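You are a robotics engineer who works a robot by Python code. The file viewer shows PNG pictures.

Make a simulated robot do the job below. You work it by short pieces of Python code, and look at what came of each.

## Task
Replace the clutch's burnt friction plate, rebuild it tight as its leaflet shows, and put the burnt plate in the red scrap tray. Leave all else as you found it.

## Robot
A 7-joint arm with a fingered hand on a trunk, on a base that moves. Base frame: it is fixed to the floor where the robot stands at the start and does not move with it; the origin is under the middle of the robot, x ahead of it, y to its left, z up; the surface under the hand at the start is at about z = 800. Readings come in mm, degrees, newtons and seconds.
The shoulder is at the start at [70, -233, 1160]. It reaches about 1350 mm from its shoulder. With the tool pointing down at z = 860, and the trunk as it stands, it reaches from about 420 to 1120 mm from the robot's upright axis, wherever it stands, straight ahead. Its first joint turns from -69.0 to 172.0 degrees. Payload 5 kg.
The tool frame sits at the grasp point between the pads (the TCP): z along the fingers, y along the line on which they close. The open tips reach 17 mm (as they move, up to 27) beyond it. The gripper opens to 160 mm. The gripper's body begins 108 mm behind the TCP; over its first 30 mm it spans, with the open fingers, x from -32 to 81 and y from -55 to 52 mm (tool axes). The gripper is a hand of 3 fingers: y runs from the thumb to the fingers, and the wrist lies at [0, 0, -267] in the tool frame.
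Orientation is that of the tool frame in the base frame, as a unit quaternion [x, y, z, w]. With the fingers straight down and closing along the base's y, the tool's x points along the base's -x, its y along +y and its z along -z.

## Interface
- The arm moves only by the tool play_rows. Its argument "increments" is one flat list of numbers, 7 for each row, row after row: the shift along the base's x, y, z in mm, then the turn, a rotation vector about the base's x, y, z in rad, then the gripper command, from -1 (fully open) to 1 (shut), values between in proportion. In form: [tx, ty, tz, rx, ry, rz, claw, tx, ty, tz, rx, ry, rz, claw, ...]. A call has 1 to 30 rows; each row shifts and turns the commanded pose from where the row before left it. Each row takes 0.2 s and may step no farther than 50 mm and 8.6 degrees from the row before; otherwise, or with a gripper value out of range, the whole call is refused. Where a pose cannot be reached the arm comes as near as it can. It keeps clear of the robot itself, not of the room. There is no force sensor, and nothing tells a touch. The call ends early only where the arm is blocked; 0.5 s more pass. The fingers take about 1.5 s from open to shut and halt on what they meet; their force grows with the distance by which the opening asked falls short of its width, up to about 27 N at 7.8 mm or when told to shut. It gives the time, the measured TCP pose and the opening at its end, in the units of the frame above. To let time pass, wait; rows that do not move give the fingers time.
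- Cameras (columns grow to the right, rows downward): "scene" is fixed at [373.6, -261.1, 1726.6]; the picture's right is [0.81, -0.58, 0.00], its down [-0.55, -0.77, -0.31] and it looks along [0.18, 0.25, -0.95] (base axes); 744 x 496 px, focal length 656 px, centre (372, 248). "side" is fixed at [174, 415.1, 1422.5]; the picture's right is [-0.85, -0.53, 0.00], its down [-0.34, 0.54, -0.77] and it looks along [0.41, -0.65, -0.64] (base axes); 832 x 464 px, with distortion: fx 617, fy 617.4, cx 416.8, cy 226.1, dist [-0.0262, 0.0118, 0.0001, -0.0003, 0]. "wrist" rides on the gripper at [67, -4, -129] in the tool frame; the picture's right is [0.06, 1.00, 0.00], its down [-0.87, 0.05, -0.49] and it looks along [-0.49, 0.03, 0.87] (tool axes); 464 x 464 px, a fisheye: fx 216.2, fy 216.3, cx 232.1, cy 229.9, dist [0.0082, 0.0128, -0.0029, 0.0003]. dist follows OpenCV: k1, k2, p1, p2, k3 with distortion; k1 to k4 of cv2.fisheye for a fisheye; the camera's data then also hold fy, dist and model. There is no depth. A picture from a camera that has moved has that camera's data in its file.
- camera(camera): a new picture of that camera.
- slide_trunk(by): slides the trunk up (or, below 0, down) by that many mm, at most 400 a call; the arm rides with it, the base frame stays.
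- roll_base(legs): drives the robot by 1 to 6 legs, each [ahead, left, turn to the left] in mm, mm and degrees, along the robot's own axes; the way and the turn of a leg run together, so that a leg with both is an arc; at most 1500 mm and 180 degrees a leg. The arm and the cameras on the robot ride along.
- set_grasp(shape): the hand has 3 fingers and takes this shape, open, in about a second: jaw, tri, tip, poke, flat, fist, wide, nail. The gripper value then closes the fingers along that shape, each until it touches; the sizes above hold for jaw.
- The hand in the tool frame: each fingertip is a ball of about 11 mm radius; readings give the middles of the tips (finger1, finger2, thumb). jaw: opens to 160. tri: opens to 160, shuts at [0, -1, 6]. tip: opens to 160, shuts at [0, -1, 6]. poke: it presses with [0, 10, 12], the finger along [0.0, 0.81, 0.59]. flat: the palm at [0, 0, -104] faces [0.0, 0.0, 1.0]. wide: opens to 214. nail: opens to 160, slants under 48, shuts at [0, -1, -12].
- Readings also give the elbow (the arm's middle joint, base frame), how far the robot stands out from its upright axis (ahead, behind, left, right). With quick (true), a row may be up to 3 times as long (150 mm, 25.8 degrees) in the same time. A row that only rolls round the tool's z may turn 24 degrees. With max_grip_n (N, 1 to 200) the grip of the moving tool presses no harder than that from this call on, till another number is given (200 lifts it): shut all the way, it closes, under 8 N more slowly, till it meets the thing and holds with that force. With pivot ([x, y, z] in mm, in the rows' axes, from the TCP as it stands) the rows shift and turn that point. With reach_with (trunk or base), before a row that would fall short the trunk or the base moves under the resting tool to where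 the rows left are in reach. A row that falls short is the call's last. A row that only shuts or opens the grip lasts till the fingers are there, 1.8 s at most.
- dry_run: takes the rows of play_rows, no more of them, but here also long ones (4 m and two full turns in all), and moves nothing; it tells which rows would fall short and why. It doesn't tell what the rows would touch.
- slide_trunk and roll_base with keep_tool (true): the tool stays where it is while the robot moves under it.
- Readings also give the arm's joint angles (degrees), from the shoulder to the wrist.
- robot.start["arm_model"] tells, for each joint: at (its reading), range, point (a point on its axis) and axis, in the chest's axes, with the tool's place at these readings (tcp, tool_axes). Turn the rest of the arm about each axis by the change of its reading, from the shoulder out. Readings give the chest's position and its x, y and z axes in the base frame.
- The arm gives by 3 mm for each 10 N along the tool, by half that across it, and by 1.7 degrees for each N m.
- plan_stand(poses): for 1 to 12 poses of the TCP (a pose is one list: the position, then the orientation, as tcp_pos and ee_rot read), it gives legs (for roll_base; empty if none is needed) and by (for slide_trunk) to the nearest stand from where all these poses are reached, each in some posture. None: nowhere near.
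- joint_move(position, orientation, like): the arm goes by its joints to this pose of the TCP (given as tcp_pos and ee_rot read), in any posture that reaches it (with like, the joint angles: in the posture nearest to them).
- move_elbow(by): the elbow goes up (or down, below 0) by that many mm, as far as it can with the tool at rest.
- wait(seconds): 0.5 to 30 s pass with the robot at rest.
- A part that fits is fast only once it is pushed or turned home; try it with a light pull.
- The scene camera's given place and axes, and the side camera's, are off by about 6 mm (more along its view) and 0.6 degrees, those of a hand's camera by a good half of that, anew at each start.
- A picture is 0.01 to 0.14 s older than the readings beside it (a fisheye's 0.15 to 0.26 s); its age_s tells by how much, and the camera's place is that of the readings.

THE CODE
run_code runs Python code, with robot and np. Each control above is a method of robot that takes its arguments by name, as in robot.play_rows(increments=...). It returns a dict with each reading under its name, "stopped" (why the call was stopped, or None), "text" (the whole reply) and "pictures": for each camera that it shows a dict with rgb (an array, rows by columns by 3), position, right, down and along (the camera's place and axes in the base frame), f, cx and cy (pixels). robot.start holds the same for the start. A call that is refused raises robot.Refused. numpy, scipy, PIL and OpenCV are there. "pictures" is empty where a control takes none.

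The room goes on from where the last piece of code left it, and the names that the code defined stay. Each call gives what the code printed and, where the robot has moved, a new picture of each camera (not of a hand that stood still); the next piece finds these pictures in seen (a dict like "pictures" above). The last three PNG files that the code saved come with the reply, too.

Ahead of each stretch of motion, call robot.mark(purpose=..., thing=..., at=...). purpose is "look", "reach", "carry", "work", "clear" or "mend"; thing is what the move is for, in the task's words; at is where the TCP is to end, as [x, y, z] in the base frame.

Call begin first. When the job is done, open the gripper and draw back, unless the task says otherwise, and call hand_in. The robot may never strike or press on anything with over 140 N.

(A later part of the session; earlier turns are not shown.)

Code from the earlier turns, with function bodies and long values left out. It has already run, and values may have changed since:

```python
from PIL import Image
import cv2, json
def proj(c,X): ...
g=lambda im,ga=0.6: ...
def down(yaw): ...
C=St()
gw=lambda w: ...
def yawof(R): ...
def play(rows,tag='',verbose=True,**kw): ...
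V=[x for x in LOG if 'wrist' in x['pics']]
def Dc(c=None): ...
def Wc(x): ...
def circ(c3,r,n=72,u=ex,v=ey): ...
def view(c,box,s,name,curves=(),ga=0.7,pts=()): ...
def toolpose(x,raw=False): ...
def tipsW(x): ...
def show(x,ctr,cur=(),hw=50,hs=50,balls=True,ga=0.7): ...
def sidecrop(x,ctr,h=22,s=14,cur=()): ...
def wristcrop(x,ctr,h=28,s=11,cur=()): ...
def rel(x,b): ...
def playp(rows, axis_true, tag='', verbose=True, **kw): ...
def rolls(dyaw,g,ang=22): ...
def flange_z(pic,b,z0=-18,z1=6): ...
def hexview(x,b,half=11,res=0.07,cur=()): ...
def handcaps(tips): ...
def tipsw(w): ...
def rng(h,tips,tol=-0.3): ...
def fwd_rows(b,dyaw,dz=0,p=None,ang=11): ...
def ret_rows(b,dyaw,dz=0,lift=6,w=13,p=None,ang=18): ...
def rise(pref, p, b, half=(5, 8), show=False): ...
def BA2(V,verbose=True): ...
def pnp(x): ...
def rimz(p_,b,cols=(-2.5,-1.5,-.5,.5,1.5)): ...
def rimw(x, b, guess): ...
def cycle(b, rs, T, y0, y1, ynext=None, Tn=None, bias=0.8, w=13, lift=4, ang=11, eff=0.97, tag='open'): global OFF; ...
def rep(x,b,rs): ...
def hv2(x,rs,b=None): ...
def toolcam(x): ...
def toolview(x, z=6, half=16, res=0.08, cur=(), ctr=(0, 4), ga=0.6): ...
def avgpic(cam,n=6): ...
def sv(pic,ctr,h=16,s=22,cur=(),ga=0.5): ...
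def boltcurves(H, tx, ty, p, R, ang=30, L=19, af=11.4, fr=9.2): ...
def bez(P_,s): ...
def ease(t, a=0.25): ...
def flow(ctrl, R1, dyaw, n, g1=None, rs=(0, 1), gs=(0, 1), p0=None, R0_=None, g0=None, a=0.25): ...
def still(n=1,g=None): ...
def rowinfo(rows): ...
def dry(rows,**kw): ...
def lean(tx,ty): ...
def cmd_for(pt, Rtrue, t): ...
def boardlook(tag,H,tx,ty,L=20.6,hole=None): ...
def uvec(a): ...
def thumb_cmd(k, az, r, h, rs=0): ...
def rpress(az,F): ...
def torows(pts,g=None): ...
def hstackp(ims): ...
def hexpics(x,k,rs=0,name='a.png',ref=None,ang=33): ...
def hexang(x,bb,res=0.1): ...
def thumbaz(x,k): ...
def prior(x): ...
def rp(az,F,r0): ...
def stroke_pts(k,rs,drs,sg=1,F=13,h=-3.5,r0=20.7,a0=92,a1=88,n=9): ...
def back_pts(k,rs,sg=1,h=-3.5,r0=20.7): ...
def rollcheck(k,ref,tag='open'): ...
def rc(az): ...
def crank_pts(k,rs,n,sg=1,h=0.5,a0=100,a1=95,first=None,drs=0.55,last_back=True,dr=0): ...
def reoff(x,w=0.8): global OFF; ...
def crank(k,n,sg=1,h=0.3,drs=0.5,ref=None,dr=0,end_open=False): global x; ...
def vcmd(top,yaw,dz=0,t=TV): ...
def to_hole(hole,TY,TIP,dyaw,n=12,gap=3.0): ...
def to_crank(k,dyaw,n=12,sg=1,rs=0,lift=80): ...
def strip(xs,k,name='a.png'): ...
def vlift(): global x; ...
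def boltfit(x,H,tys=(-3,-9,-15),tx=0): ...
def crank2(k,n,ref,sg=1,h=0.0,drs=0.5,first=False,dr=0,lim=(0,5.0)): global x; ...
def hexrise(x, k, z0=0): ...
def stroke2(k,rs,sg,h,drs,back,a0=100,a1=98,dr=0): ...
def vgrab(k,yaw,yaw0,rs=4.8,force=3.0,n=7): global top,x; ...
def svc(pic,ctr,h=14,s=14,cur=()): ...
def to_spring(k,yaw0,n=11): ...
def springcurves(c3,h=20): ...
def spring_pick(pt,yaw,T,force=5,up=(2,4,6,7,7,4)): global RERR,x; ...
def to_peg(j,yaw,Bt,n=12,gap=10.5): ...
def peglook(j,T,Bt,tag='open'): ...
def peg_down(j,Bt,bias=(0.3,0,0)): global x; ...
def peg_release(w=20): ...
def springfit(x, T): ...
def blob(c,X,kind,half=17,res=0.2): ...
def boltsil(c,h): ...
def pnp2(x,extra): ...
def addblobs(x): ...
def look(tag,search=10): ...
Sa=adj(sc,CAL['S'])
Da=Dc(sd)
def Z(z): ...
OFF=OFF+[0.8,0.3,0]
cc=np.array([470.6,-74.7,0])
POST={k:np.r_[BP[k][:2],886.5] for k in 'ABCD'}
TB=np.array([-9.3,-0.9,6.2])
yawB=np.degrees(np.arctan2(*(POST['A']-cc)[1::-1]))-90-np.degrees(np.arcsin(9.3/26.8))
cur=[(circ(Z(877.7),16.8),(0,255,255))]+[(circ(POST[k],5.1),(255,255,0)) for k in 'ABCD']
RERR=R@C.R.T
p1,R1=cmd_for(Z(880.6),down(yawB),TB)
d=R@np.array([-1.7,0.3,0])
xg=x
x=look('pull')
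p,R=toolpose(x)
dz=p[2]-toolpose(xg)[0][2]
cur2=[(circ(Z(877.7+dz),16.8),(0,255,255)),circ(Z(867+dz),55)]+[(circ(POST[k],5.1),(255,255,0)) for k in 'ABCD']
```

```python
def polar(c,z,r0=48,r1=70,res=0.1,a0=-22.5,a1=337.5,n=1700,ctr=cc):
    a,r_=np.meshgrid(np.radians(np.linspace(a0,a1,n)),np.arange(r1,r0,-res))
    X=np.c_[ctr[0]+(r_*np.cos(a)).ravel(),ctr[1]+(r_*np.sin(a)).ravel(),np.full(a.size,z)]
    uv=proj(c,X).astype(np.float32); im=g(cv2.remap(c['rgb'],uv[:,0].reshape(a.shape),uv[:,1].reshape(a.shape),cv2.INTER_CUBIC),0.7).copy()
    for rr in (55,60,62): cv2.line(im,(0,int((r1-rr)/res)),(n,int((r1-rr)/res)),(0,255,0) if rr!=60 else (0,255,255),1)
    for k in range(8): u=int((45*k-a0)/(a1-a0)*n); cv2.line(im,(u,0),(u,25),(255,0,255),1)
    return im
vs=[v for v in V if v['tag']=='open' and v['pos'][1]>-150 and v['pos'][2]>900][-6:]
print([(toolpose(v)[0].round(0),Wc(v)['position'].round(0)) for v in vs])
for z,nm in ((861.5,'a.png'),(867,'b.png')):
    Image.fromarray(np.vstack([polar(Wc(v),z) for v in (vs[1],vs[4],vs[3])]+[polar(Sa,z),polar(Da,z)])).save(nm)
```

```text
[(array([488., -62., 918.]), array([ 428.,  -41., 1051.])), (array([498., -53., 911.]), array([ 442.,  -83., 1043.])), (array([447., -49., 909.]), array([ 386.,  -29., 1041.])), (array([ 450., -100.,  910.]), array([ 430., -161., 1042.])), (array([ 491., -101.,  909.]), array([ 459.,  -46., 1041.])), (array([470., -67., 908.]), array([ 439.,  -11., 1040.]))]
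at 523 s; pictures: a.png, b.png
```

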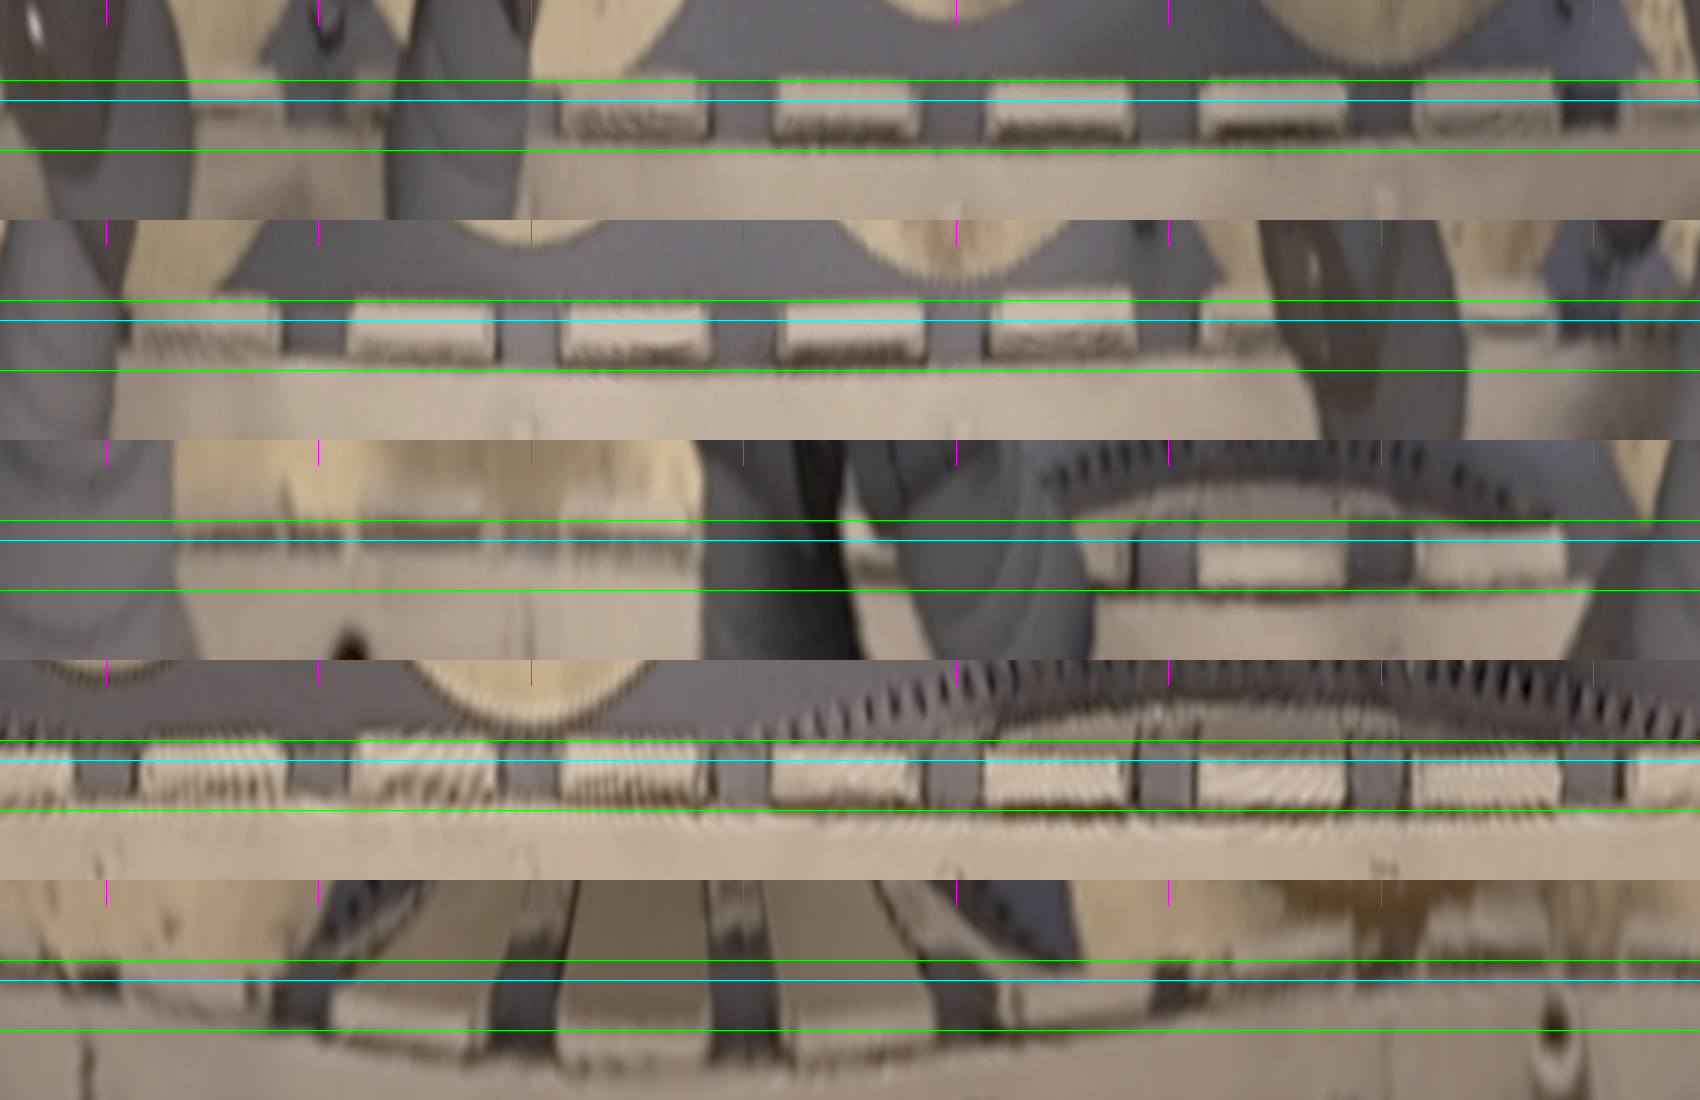

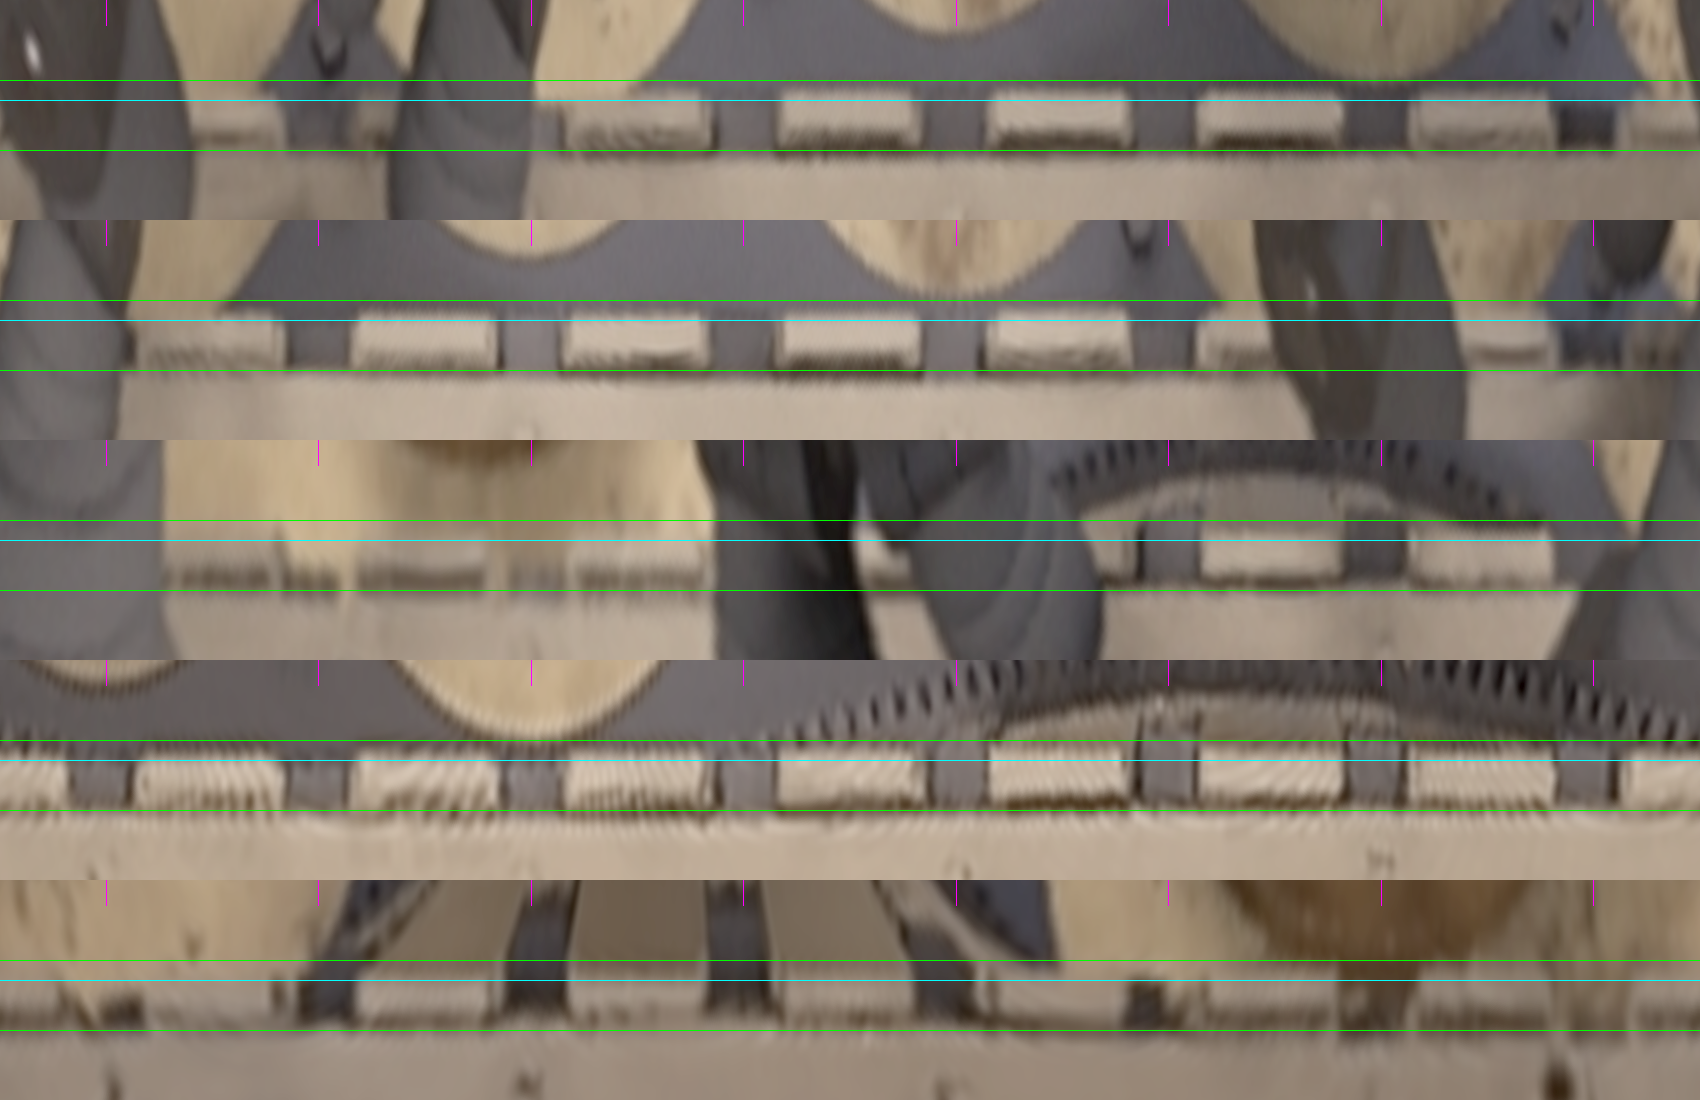

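```python
import inspect
x=look('pull')
print(x['pos'],x['tips'],toolpose(x)[0],yawof(toolpose(x)[1]),C.p,C.g,OFF)
Image.fromarray(x['pics']['side']['rgb']).resize((1664,928),Image.BICUBIC).save('s.png')
sc=avgpic('scene',4)
Image.fromarray(sc['rgb']).resize((1488,992),Image.BICUBIC).save('c.png')
Image.fromarray(x['pics']['wrist']['rgb']).resize((928,928),Image.BICUBIC).save('w.png')
```

```text
[466.3 -67.  894.6] [[ 13.8   3.7   5. ]
 [-14.8  17.6   5.4]
 [  0.1 -17.2   3.3]] [467.27 -66.74 894.72] -65.83687387045055 [464.98 -66.49 898.16] 1 [ 3.57 -0.8  -4.36]
at 523 s; pictures: s.png, c.png, w.png
```

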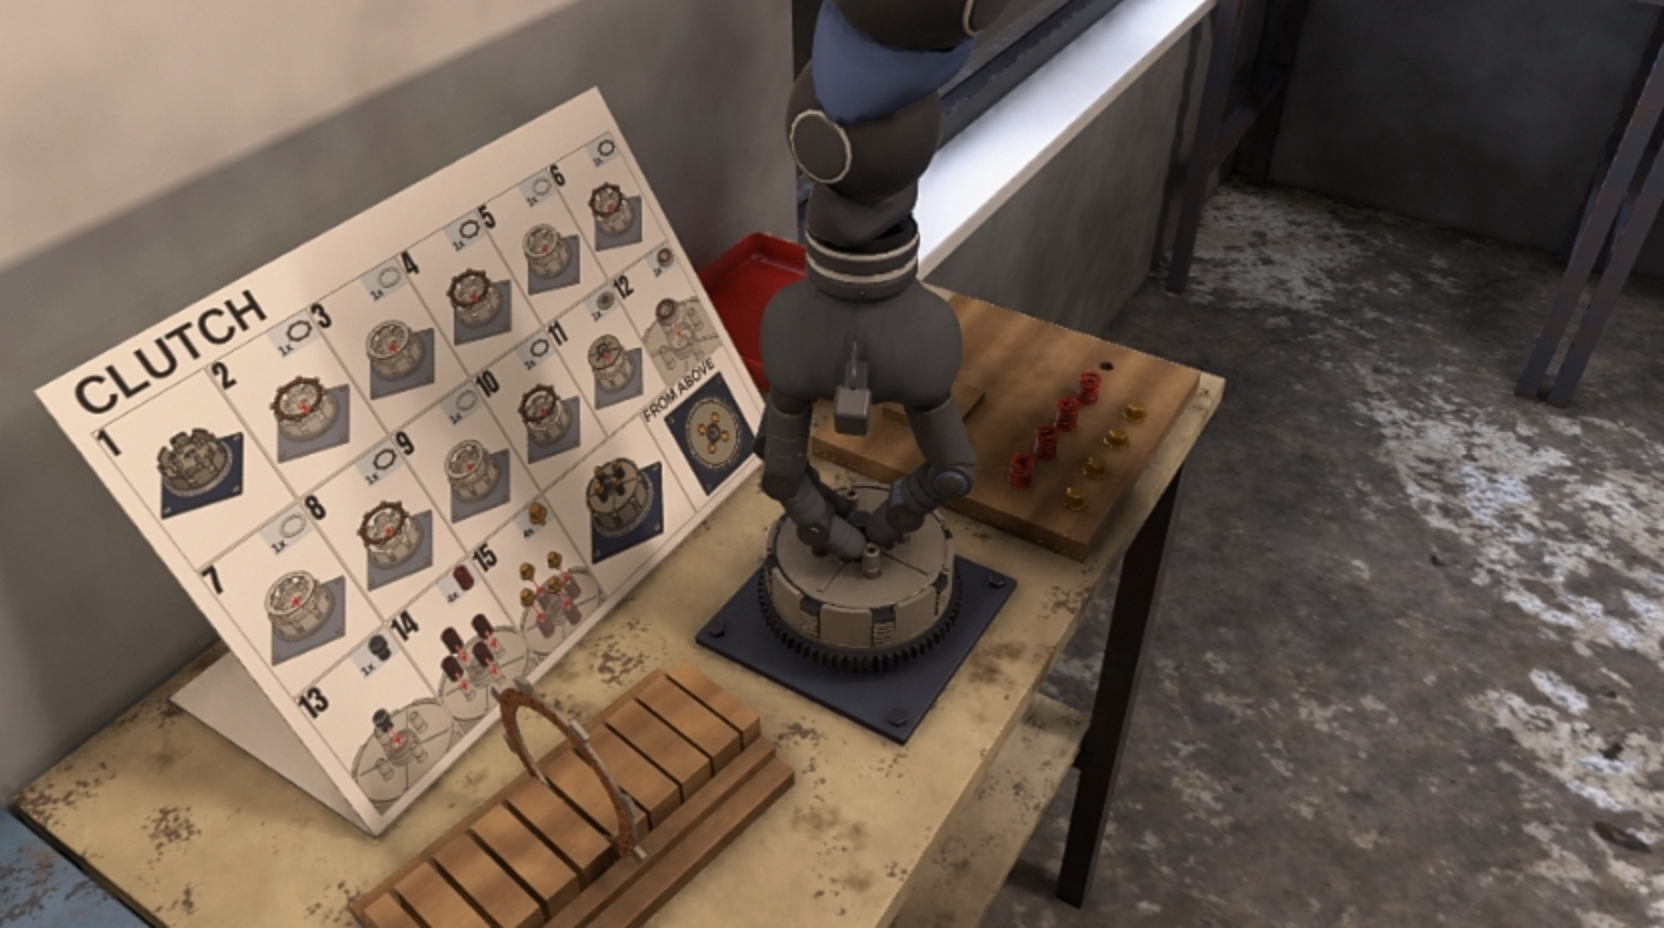

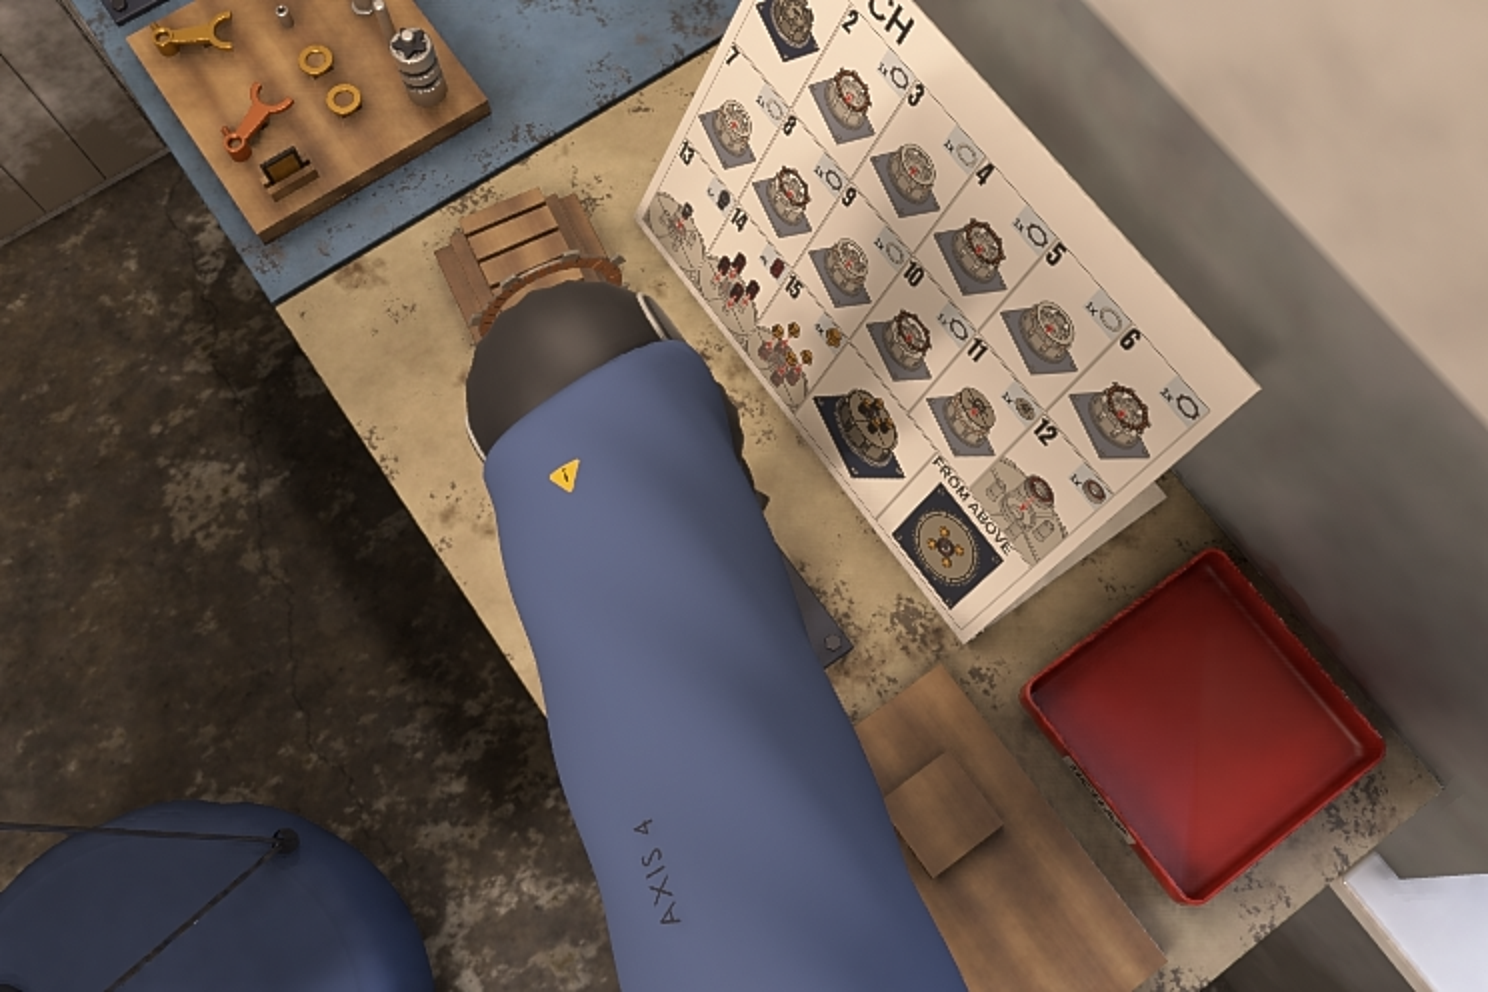

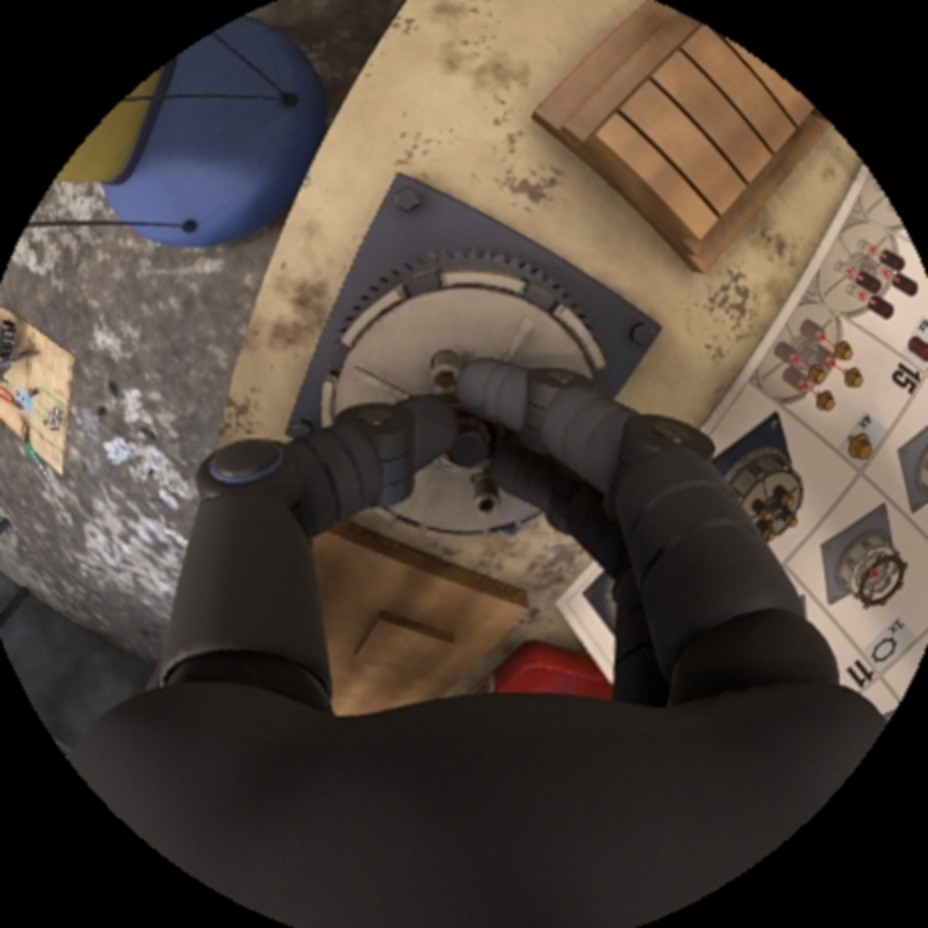

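```python
sd=avgpic('side',8); d=Dc(sd)
u=proj(d,np.array([cc[0],cc[1],860.]))[0].round().astype(int)
view(d,(u[0]-60,u[1]-55,u[0]+60,u[1]+55),10,'a.png',(),0.6)
wv=avgpic('wrist',6); c=dict(Wc(x)); c['rgb']=wv['rgb']
u=proj(c,np.array([cc[0],cc[1],865.]))[0].round().astype(int)
view(c,(u[0]-85,u[1]-95,u[0]+85,u[1]+65),7,'b.png',(),0.6)
# leaflet zoom
view(Dc(sd),(230,40,400,260),5,'c.png',(),0.9)
```

```text
at 523 s; pictures: a.png, b.png, c.png
```

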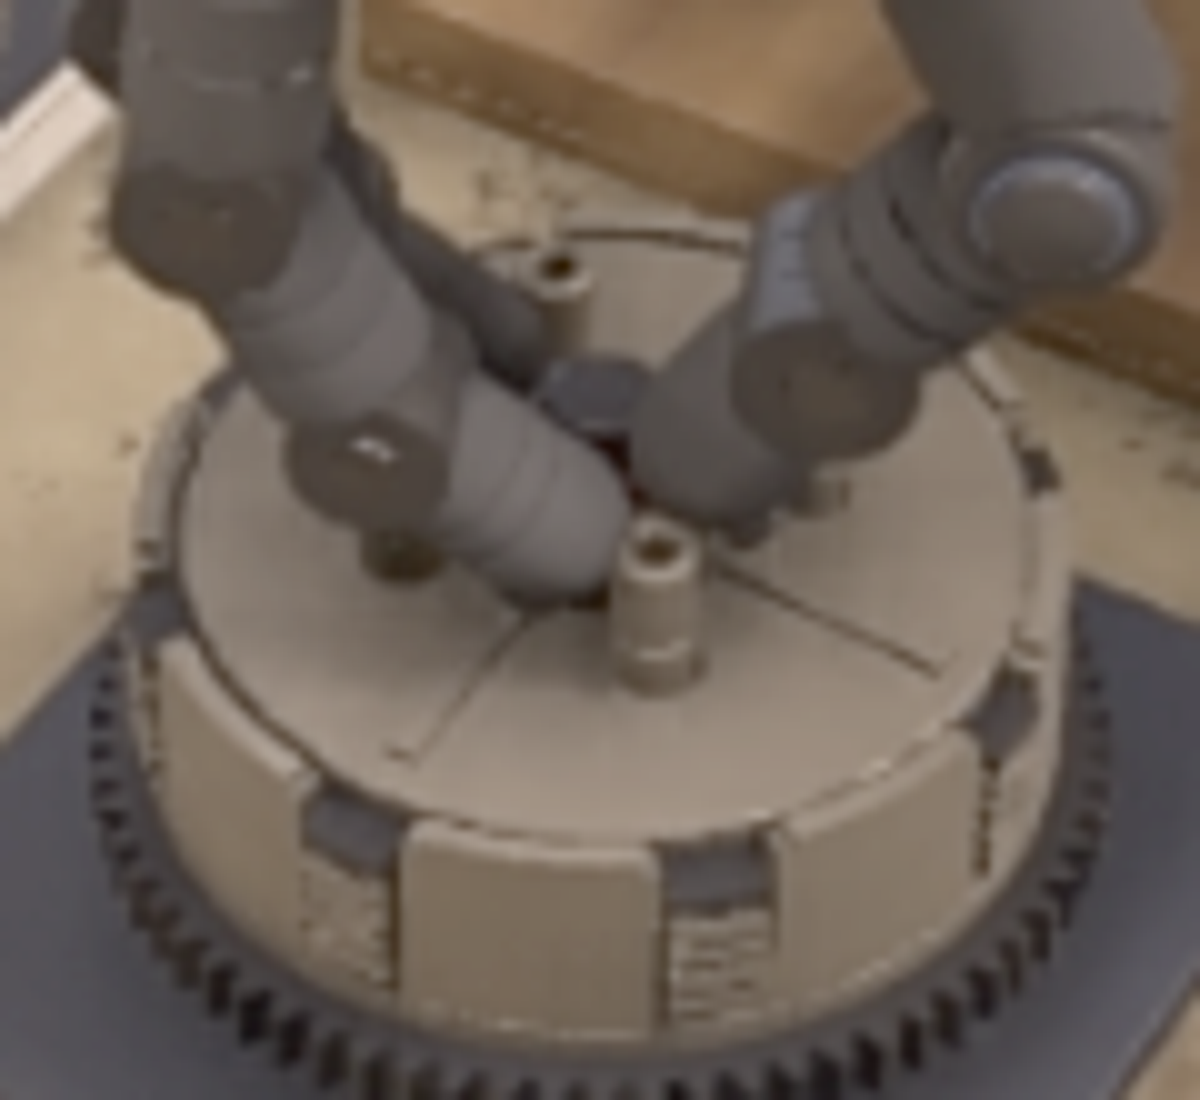

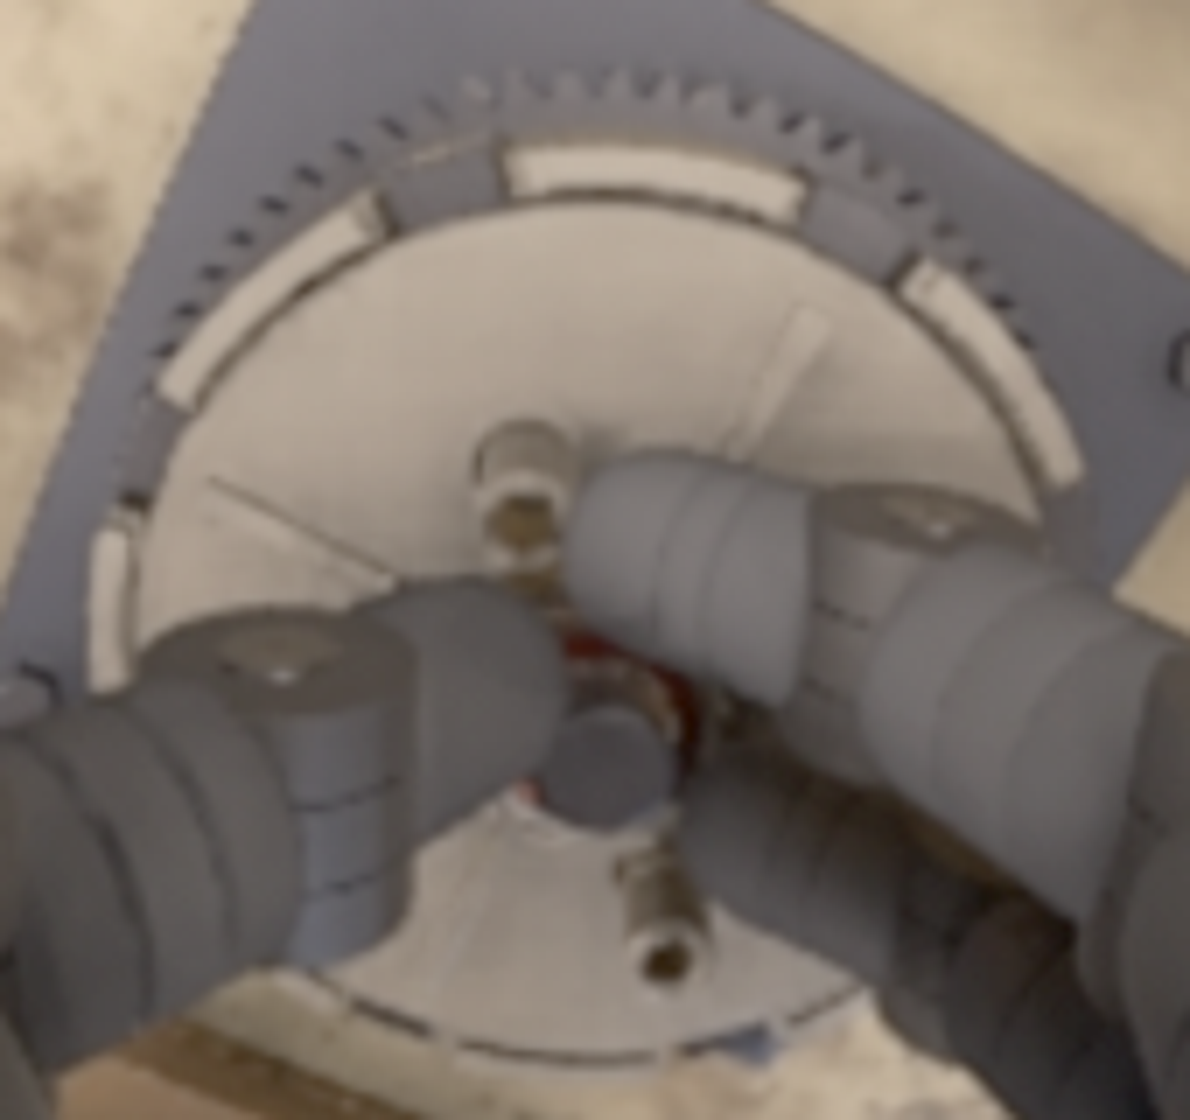

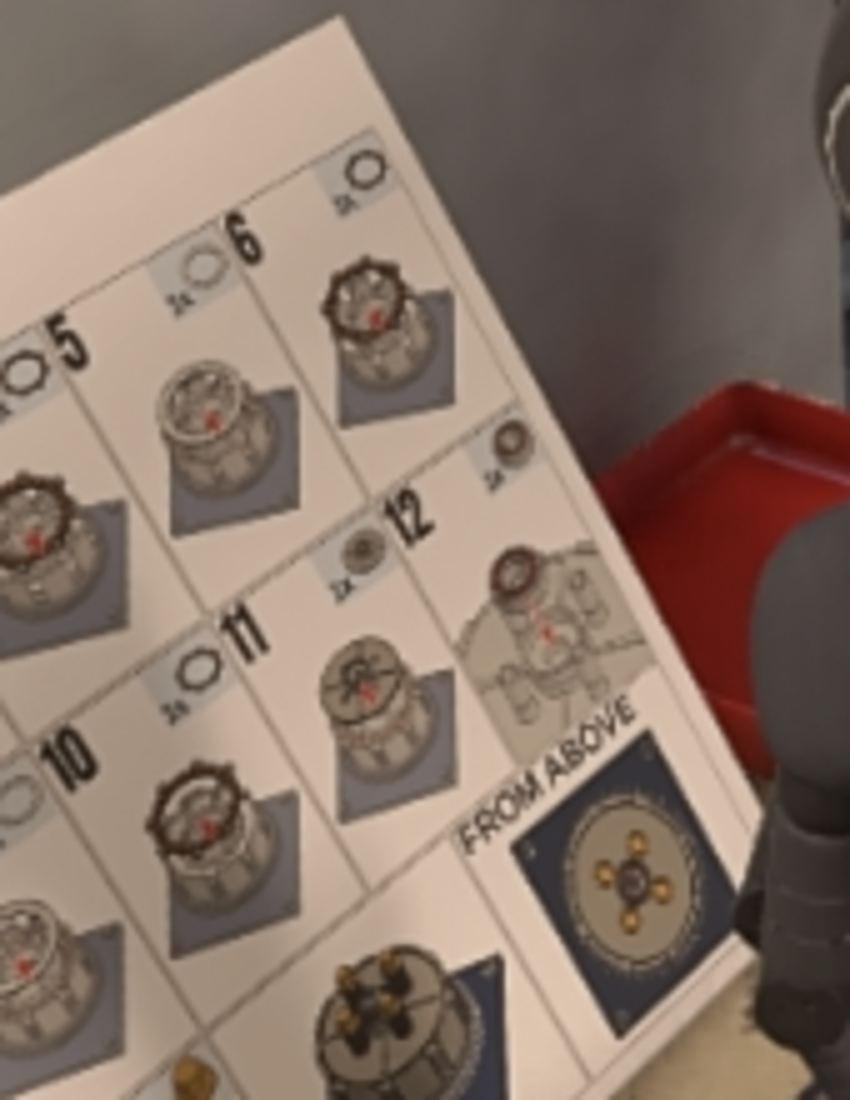

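```python
def arc(r,z,a0,a1,n=20,c_=None):
    c_=cc if c_ is None else c_
    a=np.radians(np.linspace(a0,a1,n)); return np.c_[c_[0]+r*np.cos(a),c_[1]+r*np.sin(a),np.full(n,z)]
def tabc(az,z,r1=61.7,r0=55,hw=6,th=3,c_=None):
    c_=cc if c_ is None else c_
    u=uvec(az); v=uvec(az+90); o=np.array([c_[0],c_[1],z])
    P=[o+r0*u-hw*v,o+r1*u-hw*v,o+r1*u+hw*v,o+r0*u+hw*v]
    return [np.array(P),np.array([P[1],P[1]-[0,0,th],P[2]-[0,0,th],P[2]])]
ims=[]
for az in (89.6,134.6,179.6):
    ctr=np.array([cc[0],cc[1],855.])+60*uvec(az)
    cur=tabc(az,861.5)+[(arc(61,867,az-25,az-6.5),(255,255,0)),(arc(61,867,az+6.5,az+25),(255,255,0))]
    for k in range(1,5): cur+=[(tabc(az,861.5-5*k)[0][1:3],(0,255,255))]
    ims.append(np.vstack([sv(sd,ctr,16,16,(),0.6),sv(sd,ctr,16,16,cur,0.6)]))
Image.fromarray(np.hstack(ims)).save('a.png')
cur=[]
for k in range(8): cur+=tabc(-0.4+45*k,861.5)[:1]+[(arc(61,867,-0.4+45*k+6.5,-0.4+45*k+38.5),(255,255,0))]
u=proj(c,np.array([cc[0],cc[1],865.]))[0].round().astype(int)
view(c,(u[0]-85,u[1]-95,u[0]+85,u[1]+10),8,'b.png',cur,0.6)
for k in 'ABCD': print(k,rel(x,np.r_[POST[k][:2],886.5]).round(1))
print(rel(x,np.r_[cc[:2],888.3]).round(1))
```

```text
A [ 0.7 24.8  8.4]
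B [16.4 -9.5  8.3]
C [-33.6   9.    8.1]
D [-18.2 -25.3   8. ]
[-8.7 -0.3  6.4]
at 523 s; pictures: a.png, b.png
```

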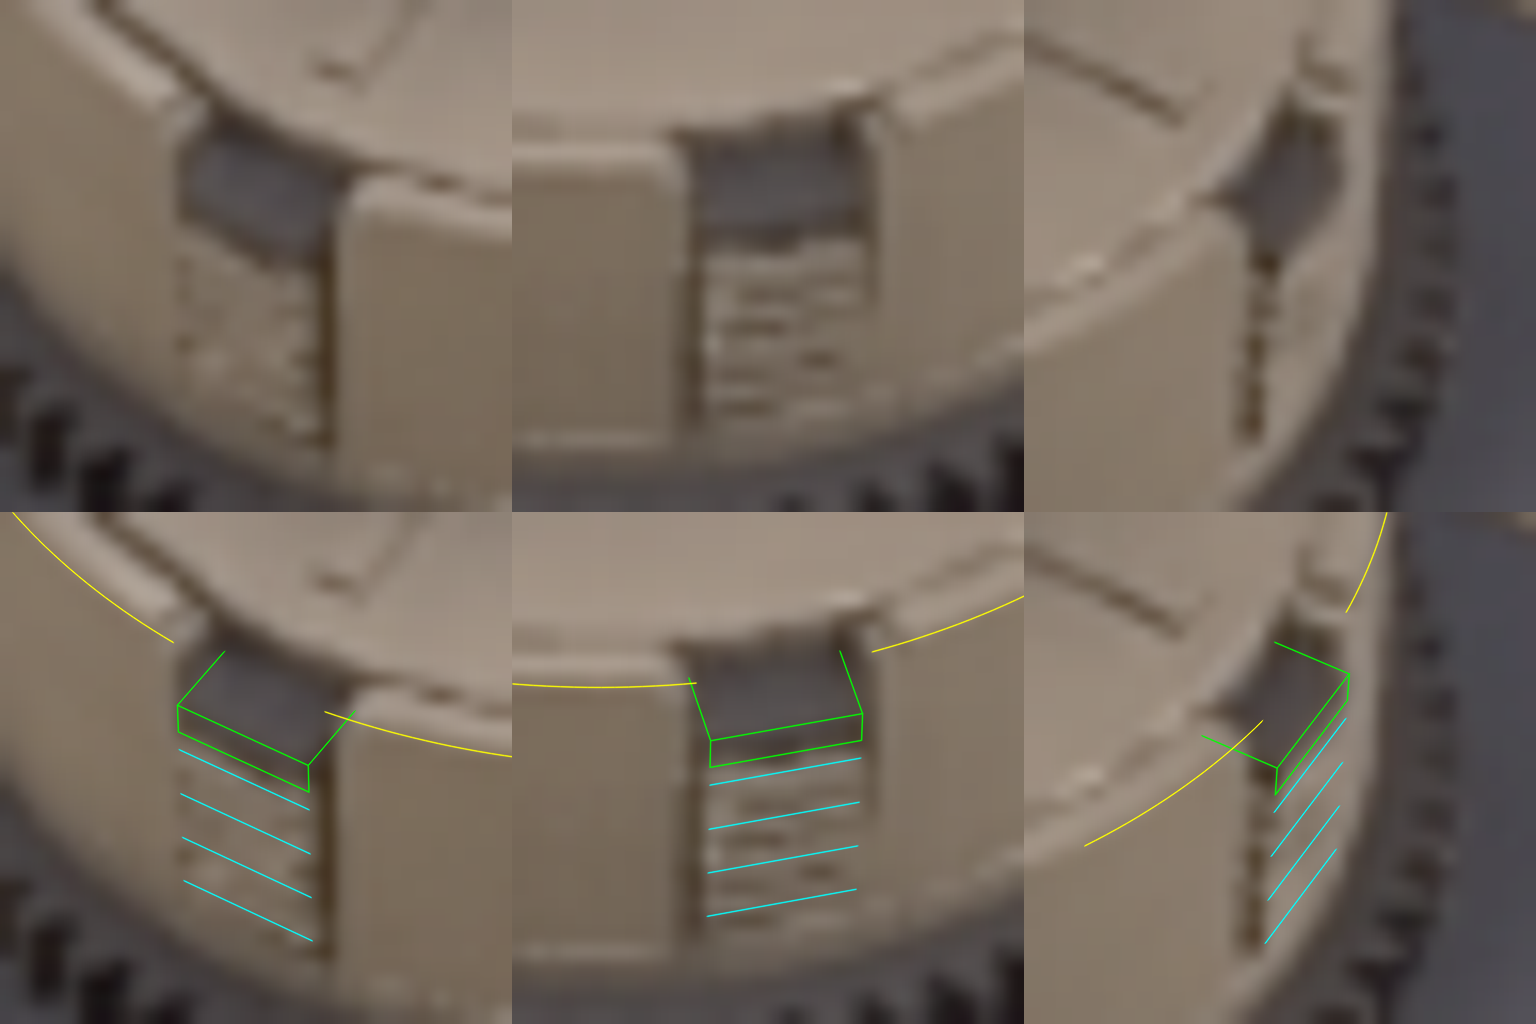

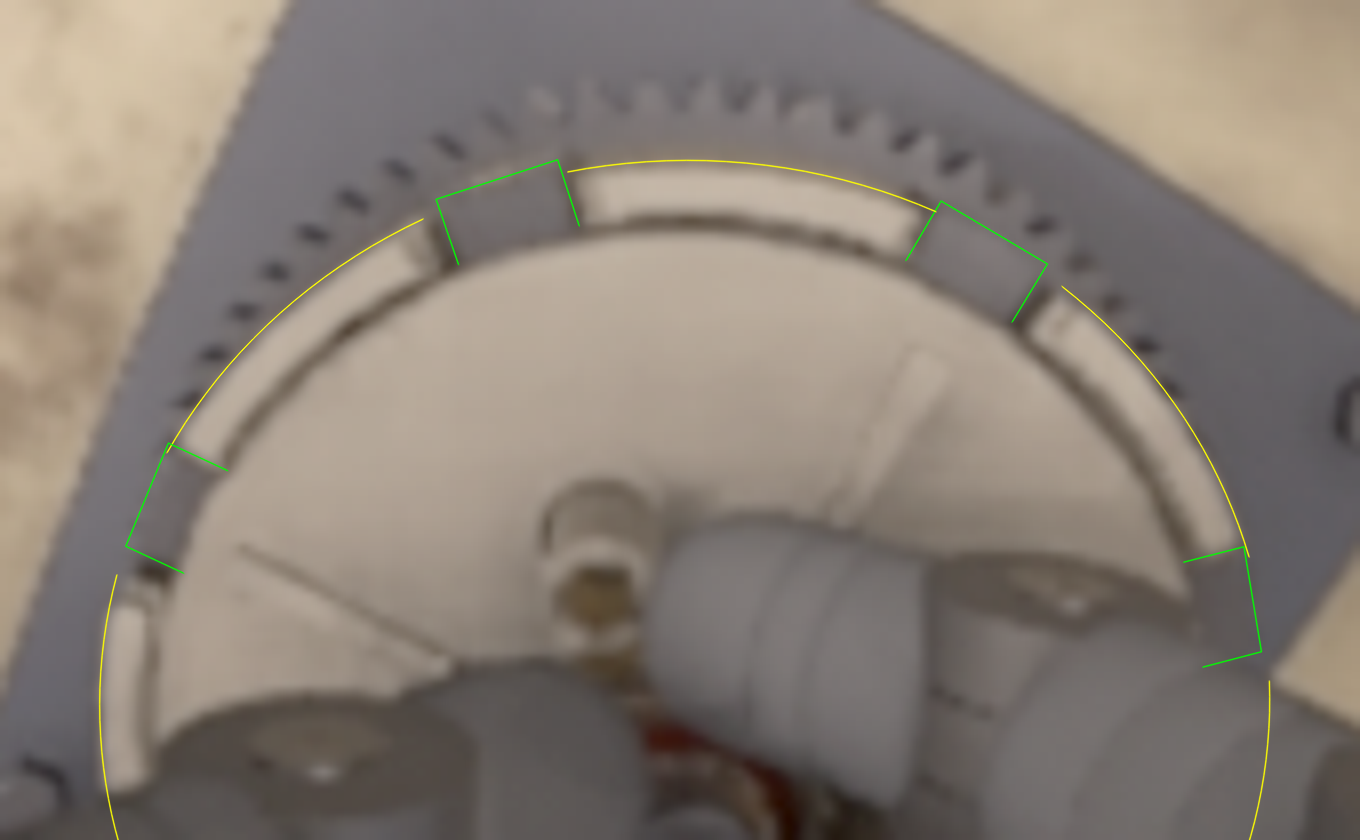

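```python
TT=np.array([-7.55,-0.35,5.7]); PSI=-39.5
OFF=np.array([2.3,-0.2,-4.0])
pt=np.array([cc[0],cc[1],862.6])
p1,R1=cmd_for(pt,down(PSI),TT)
robot.mark(purpose='mend',thing='pressure plate',at=[float(v) for v in p1+OFF])
rows=still(1,gw(20))
pa=C.p+[0,0,7]; pb=C.p+[0,0,14]
rows+=torows([pa,pb],gw(22))
pm=p1+[0,0,40]
r2=flow([pb+[0,0,3],pm+[0,0,3],pm],R1,PSI-yawof(RERR@C.R),5,gw(138),p0=pb,g0=gw(22),gs=(0,0.9))
rows+=r2
r3=flow([p1],R1,0,5,gw(138),p0=pm,R0_=R1,g0=gw(138))
rows+=r3+still(2,gw(138))
rowinfo(rows); dry(rows)
e=play(rows,'tabpre',max_grip_n=200)
x=look('open'); reoff(x)
p,R=toolpose(x); print(p,yawof(R),R[:,2],OFF); print(x['tips']); T=tipsW(x); print(T)
for t in T: print(np.hypot(*(t[:2]-cc[:2])).round(2),np.degrees(np.arctan2(t[1]-cc[1],t[0]-cc[0])).round(1),t[2].round(1))
cur=[]
for k in range(8): cur+=tabc(-0.4+45*k,861.5)[:1]
show(x,np.array([cc[0],cc[1],862]),cur,hw=130,hs=75)
```

```text
15 rows, max step 10.7 mm, 6.2 deg
every row is in reach
fingertips at the last pose, as now bent (base frame): [[455.0, -58.0, 863.0], [487.0, -65.0, 862.0], [453.0, -82.0, 865.0]]
tabpre t 526.5 pos [463.3 -69.4 868.3] err [ 0.6   0.03 -4.  ] rerr [ 0.24 -0.05  0.81] yaw -39.4 w 139.2 
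   tips [[15.1, 80.0, 7.3], [-15.2, 80.3, 6.8], [0.1, -80.0, 4.7]] q [ 117.2   26.  -117.9  114.1  -66.1   15.8  125.2]
[464.36 -69.9  868.31] -39.48795488247647 [ 0.    0.01 -1.  ] [ 1.79 -0.42 -3.99]
[[ 15.1  80.    7.3]
 [-15.2  80.3   6.8]
 [  0.1 -80.    4.7]]
[[ 503.59    1.48  861.43]
 [ 527.16  -17.56  861.84]
 [ 413.42 -131.55  863.23]]
83.02 66.6 861.4
80.4 45.3 861.8
80.63 -135.2 863.2
at 527 s; pictures: scene, wrist, side, a.png, b.png
```

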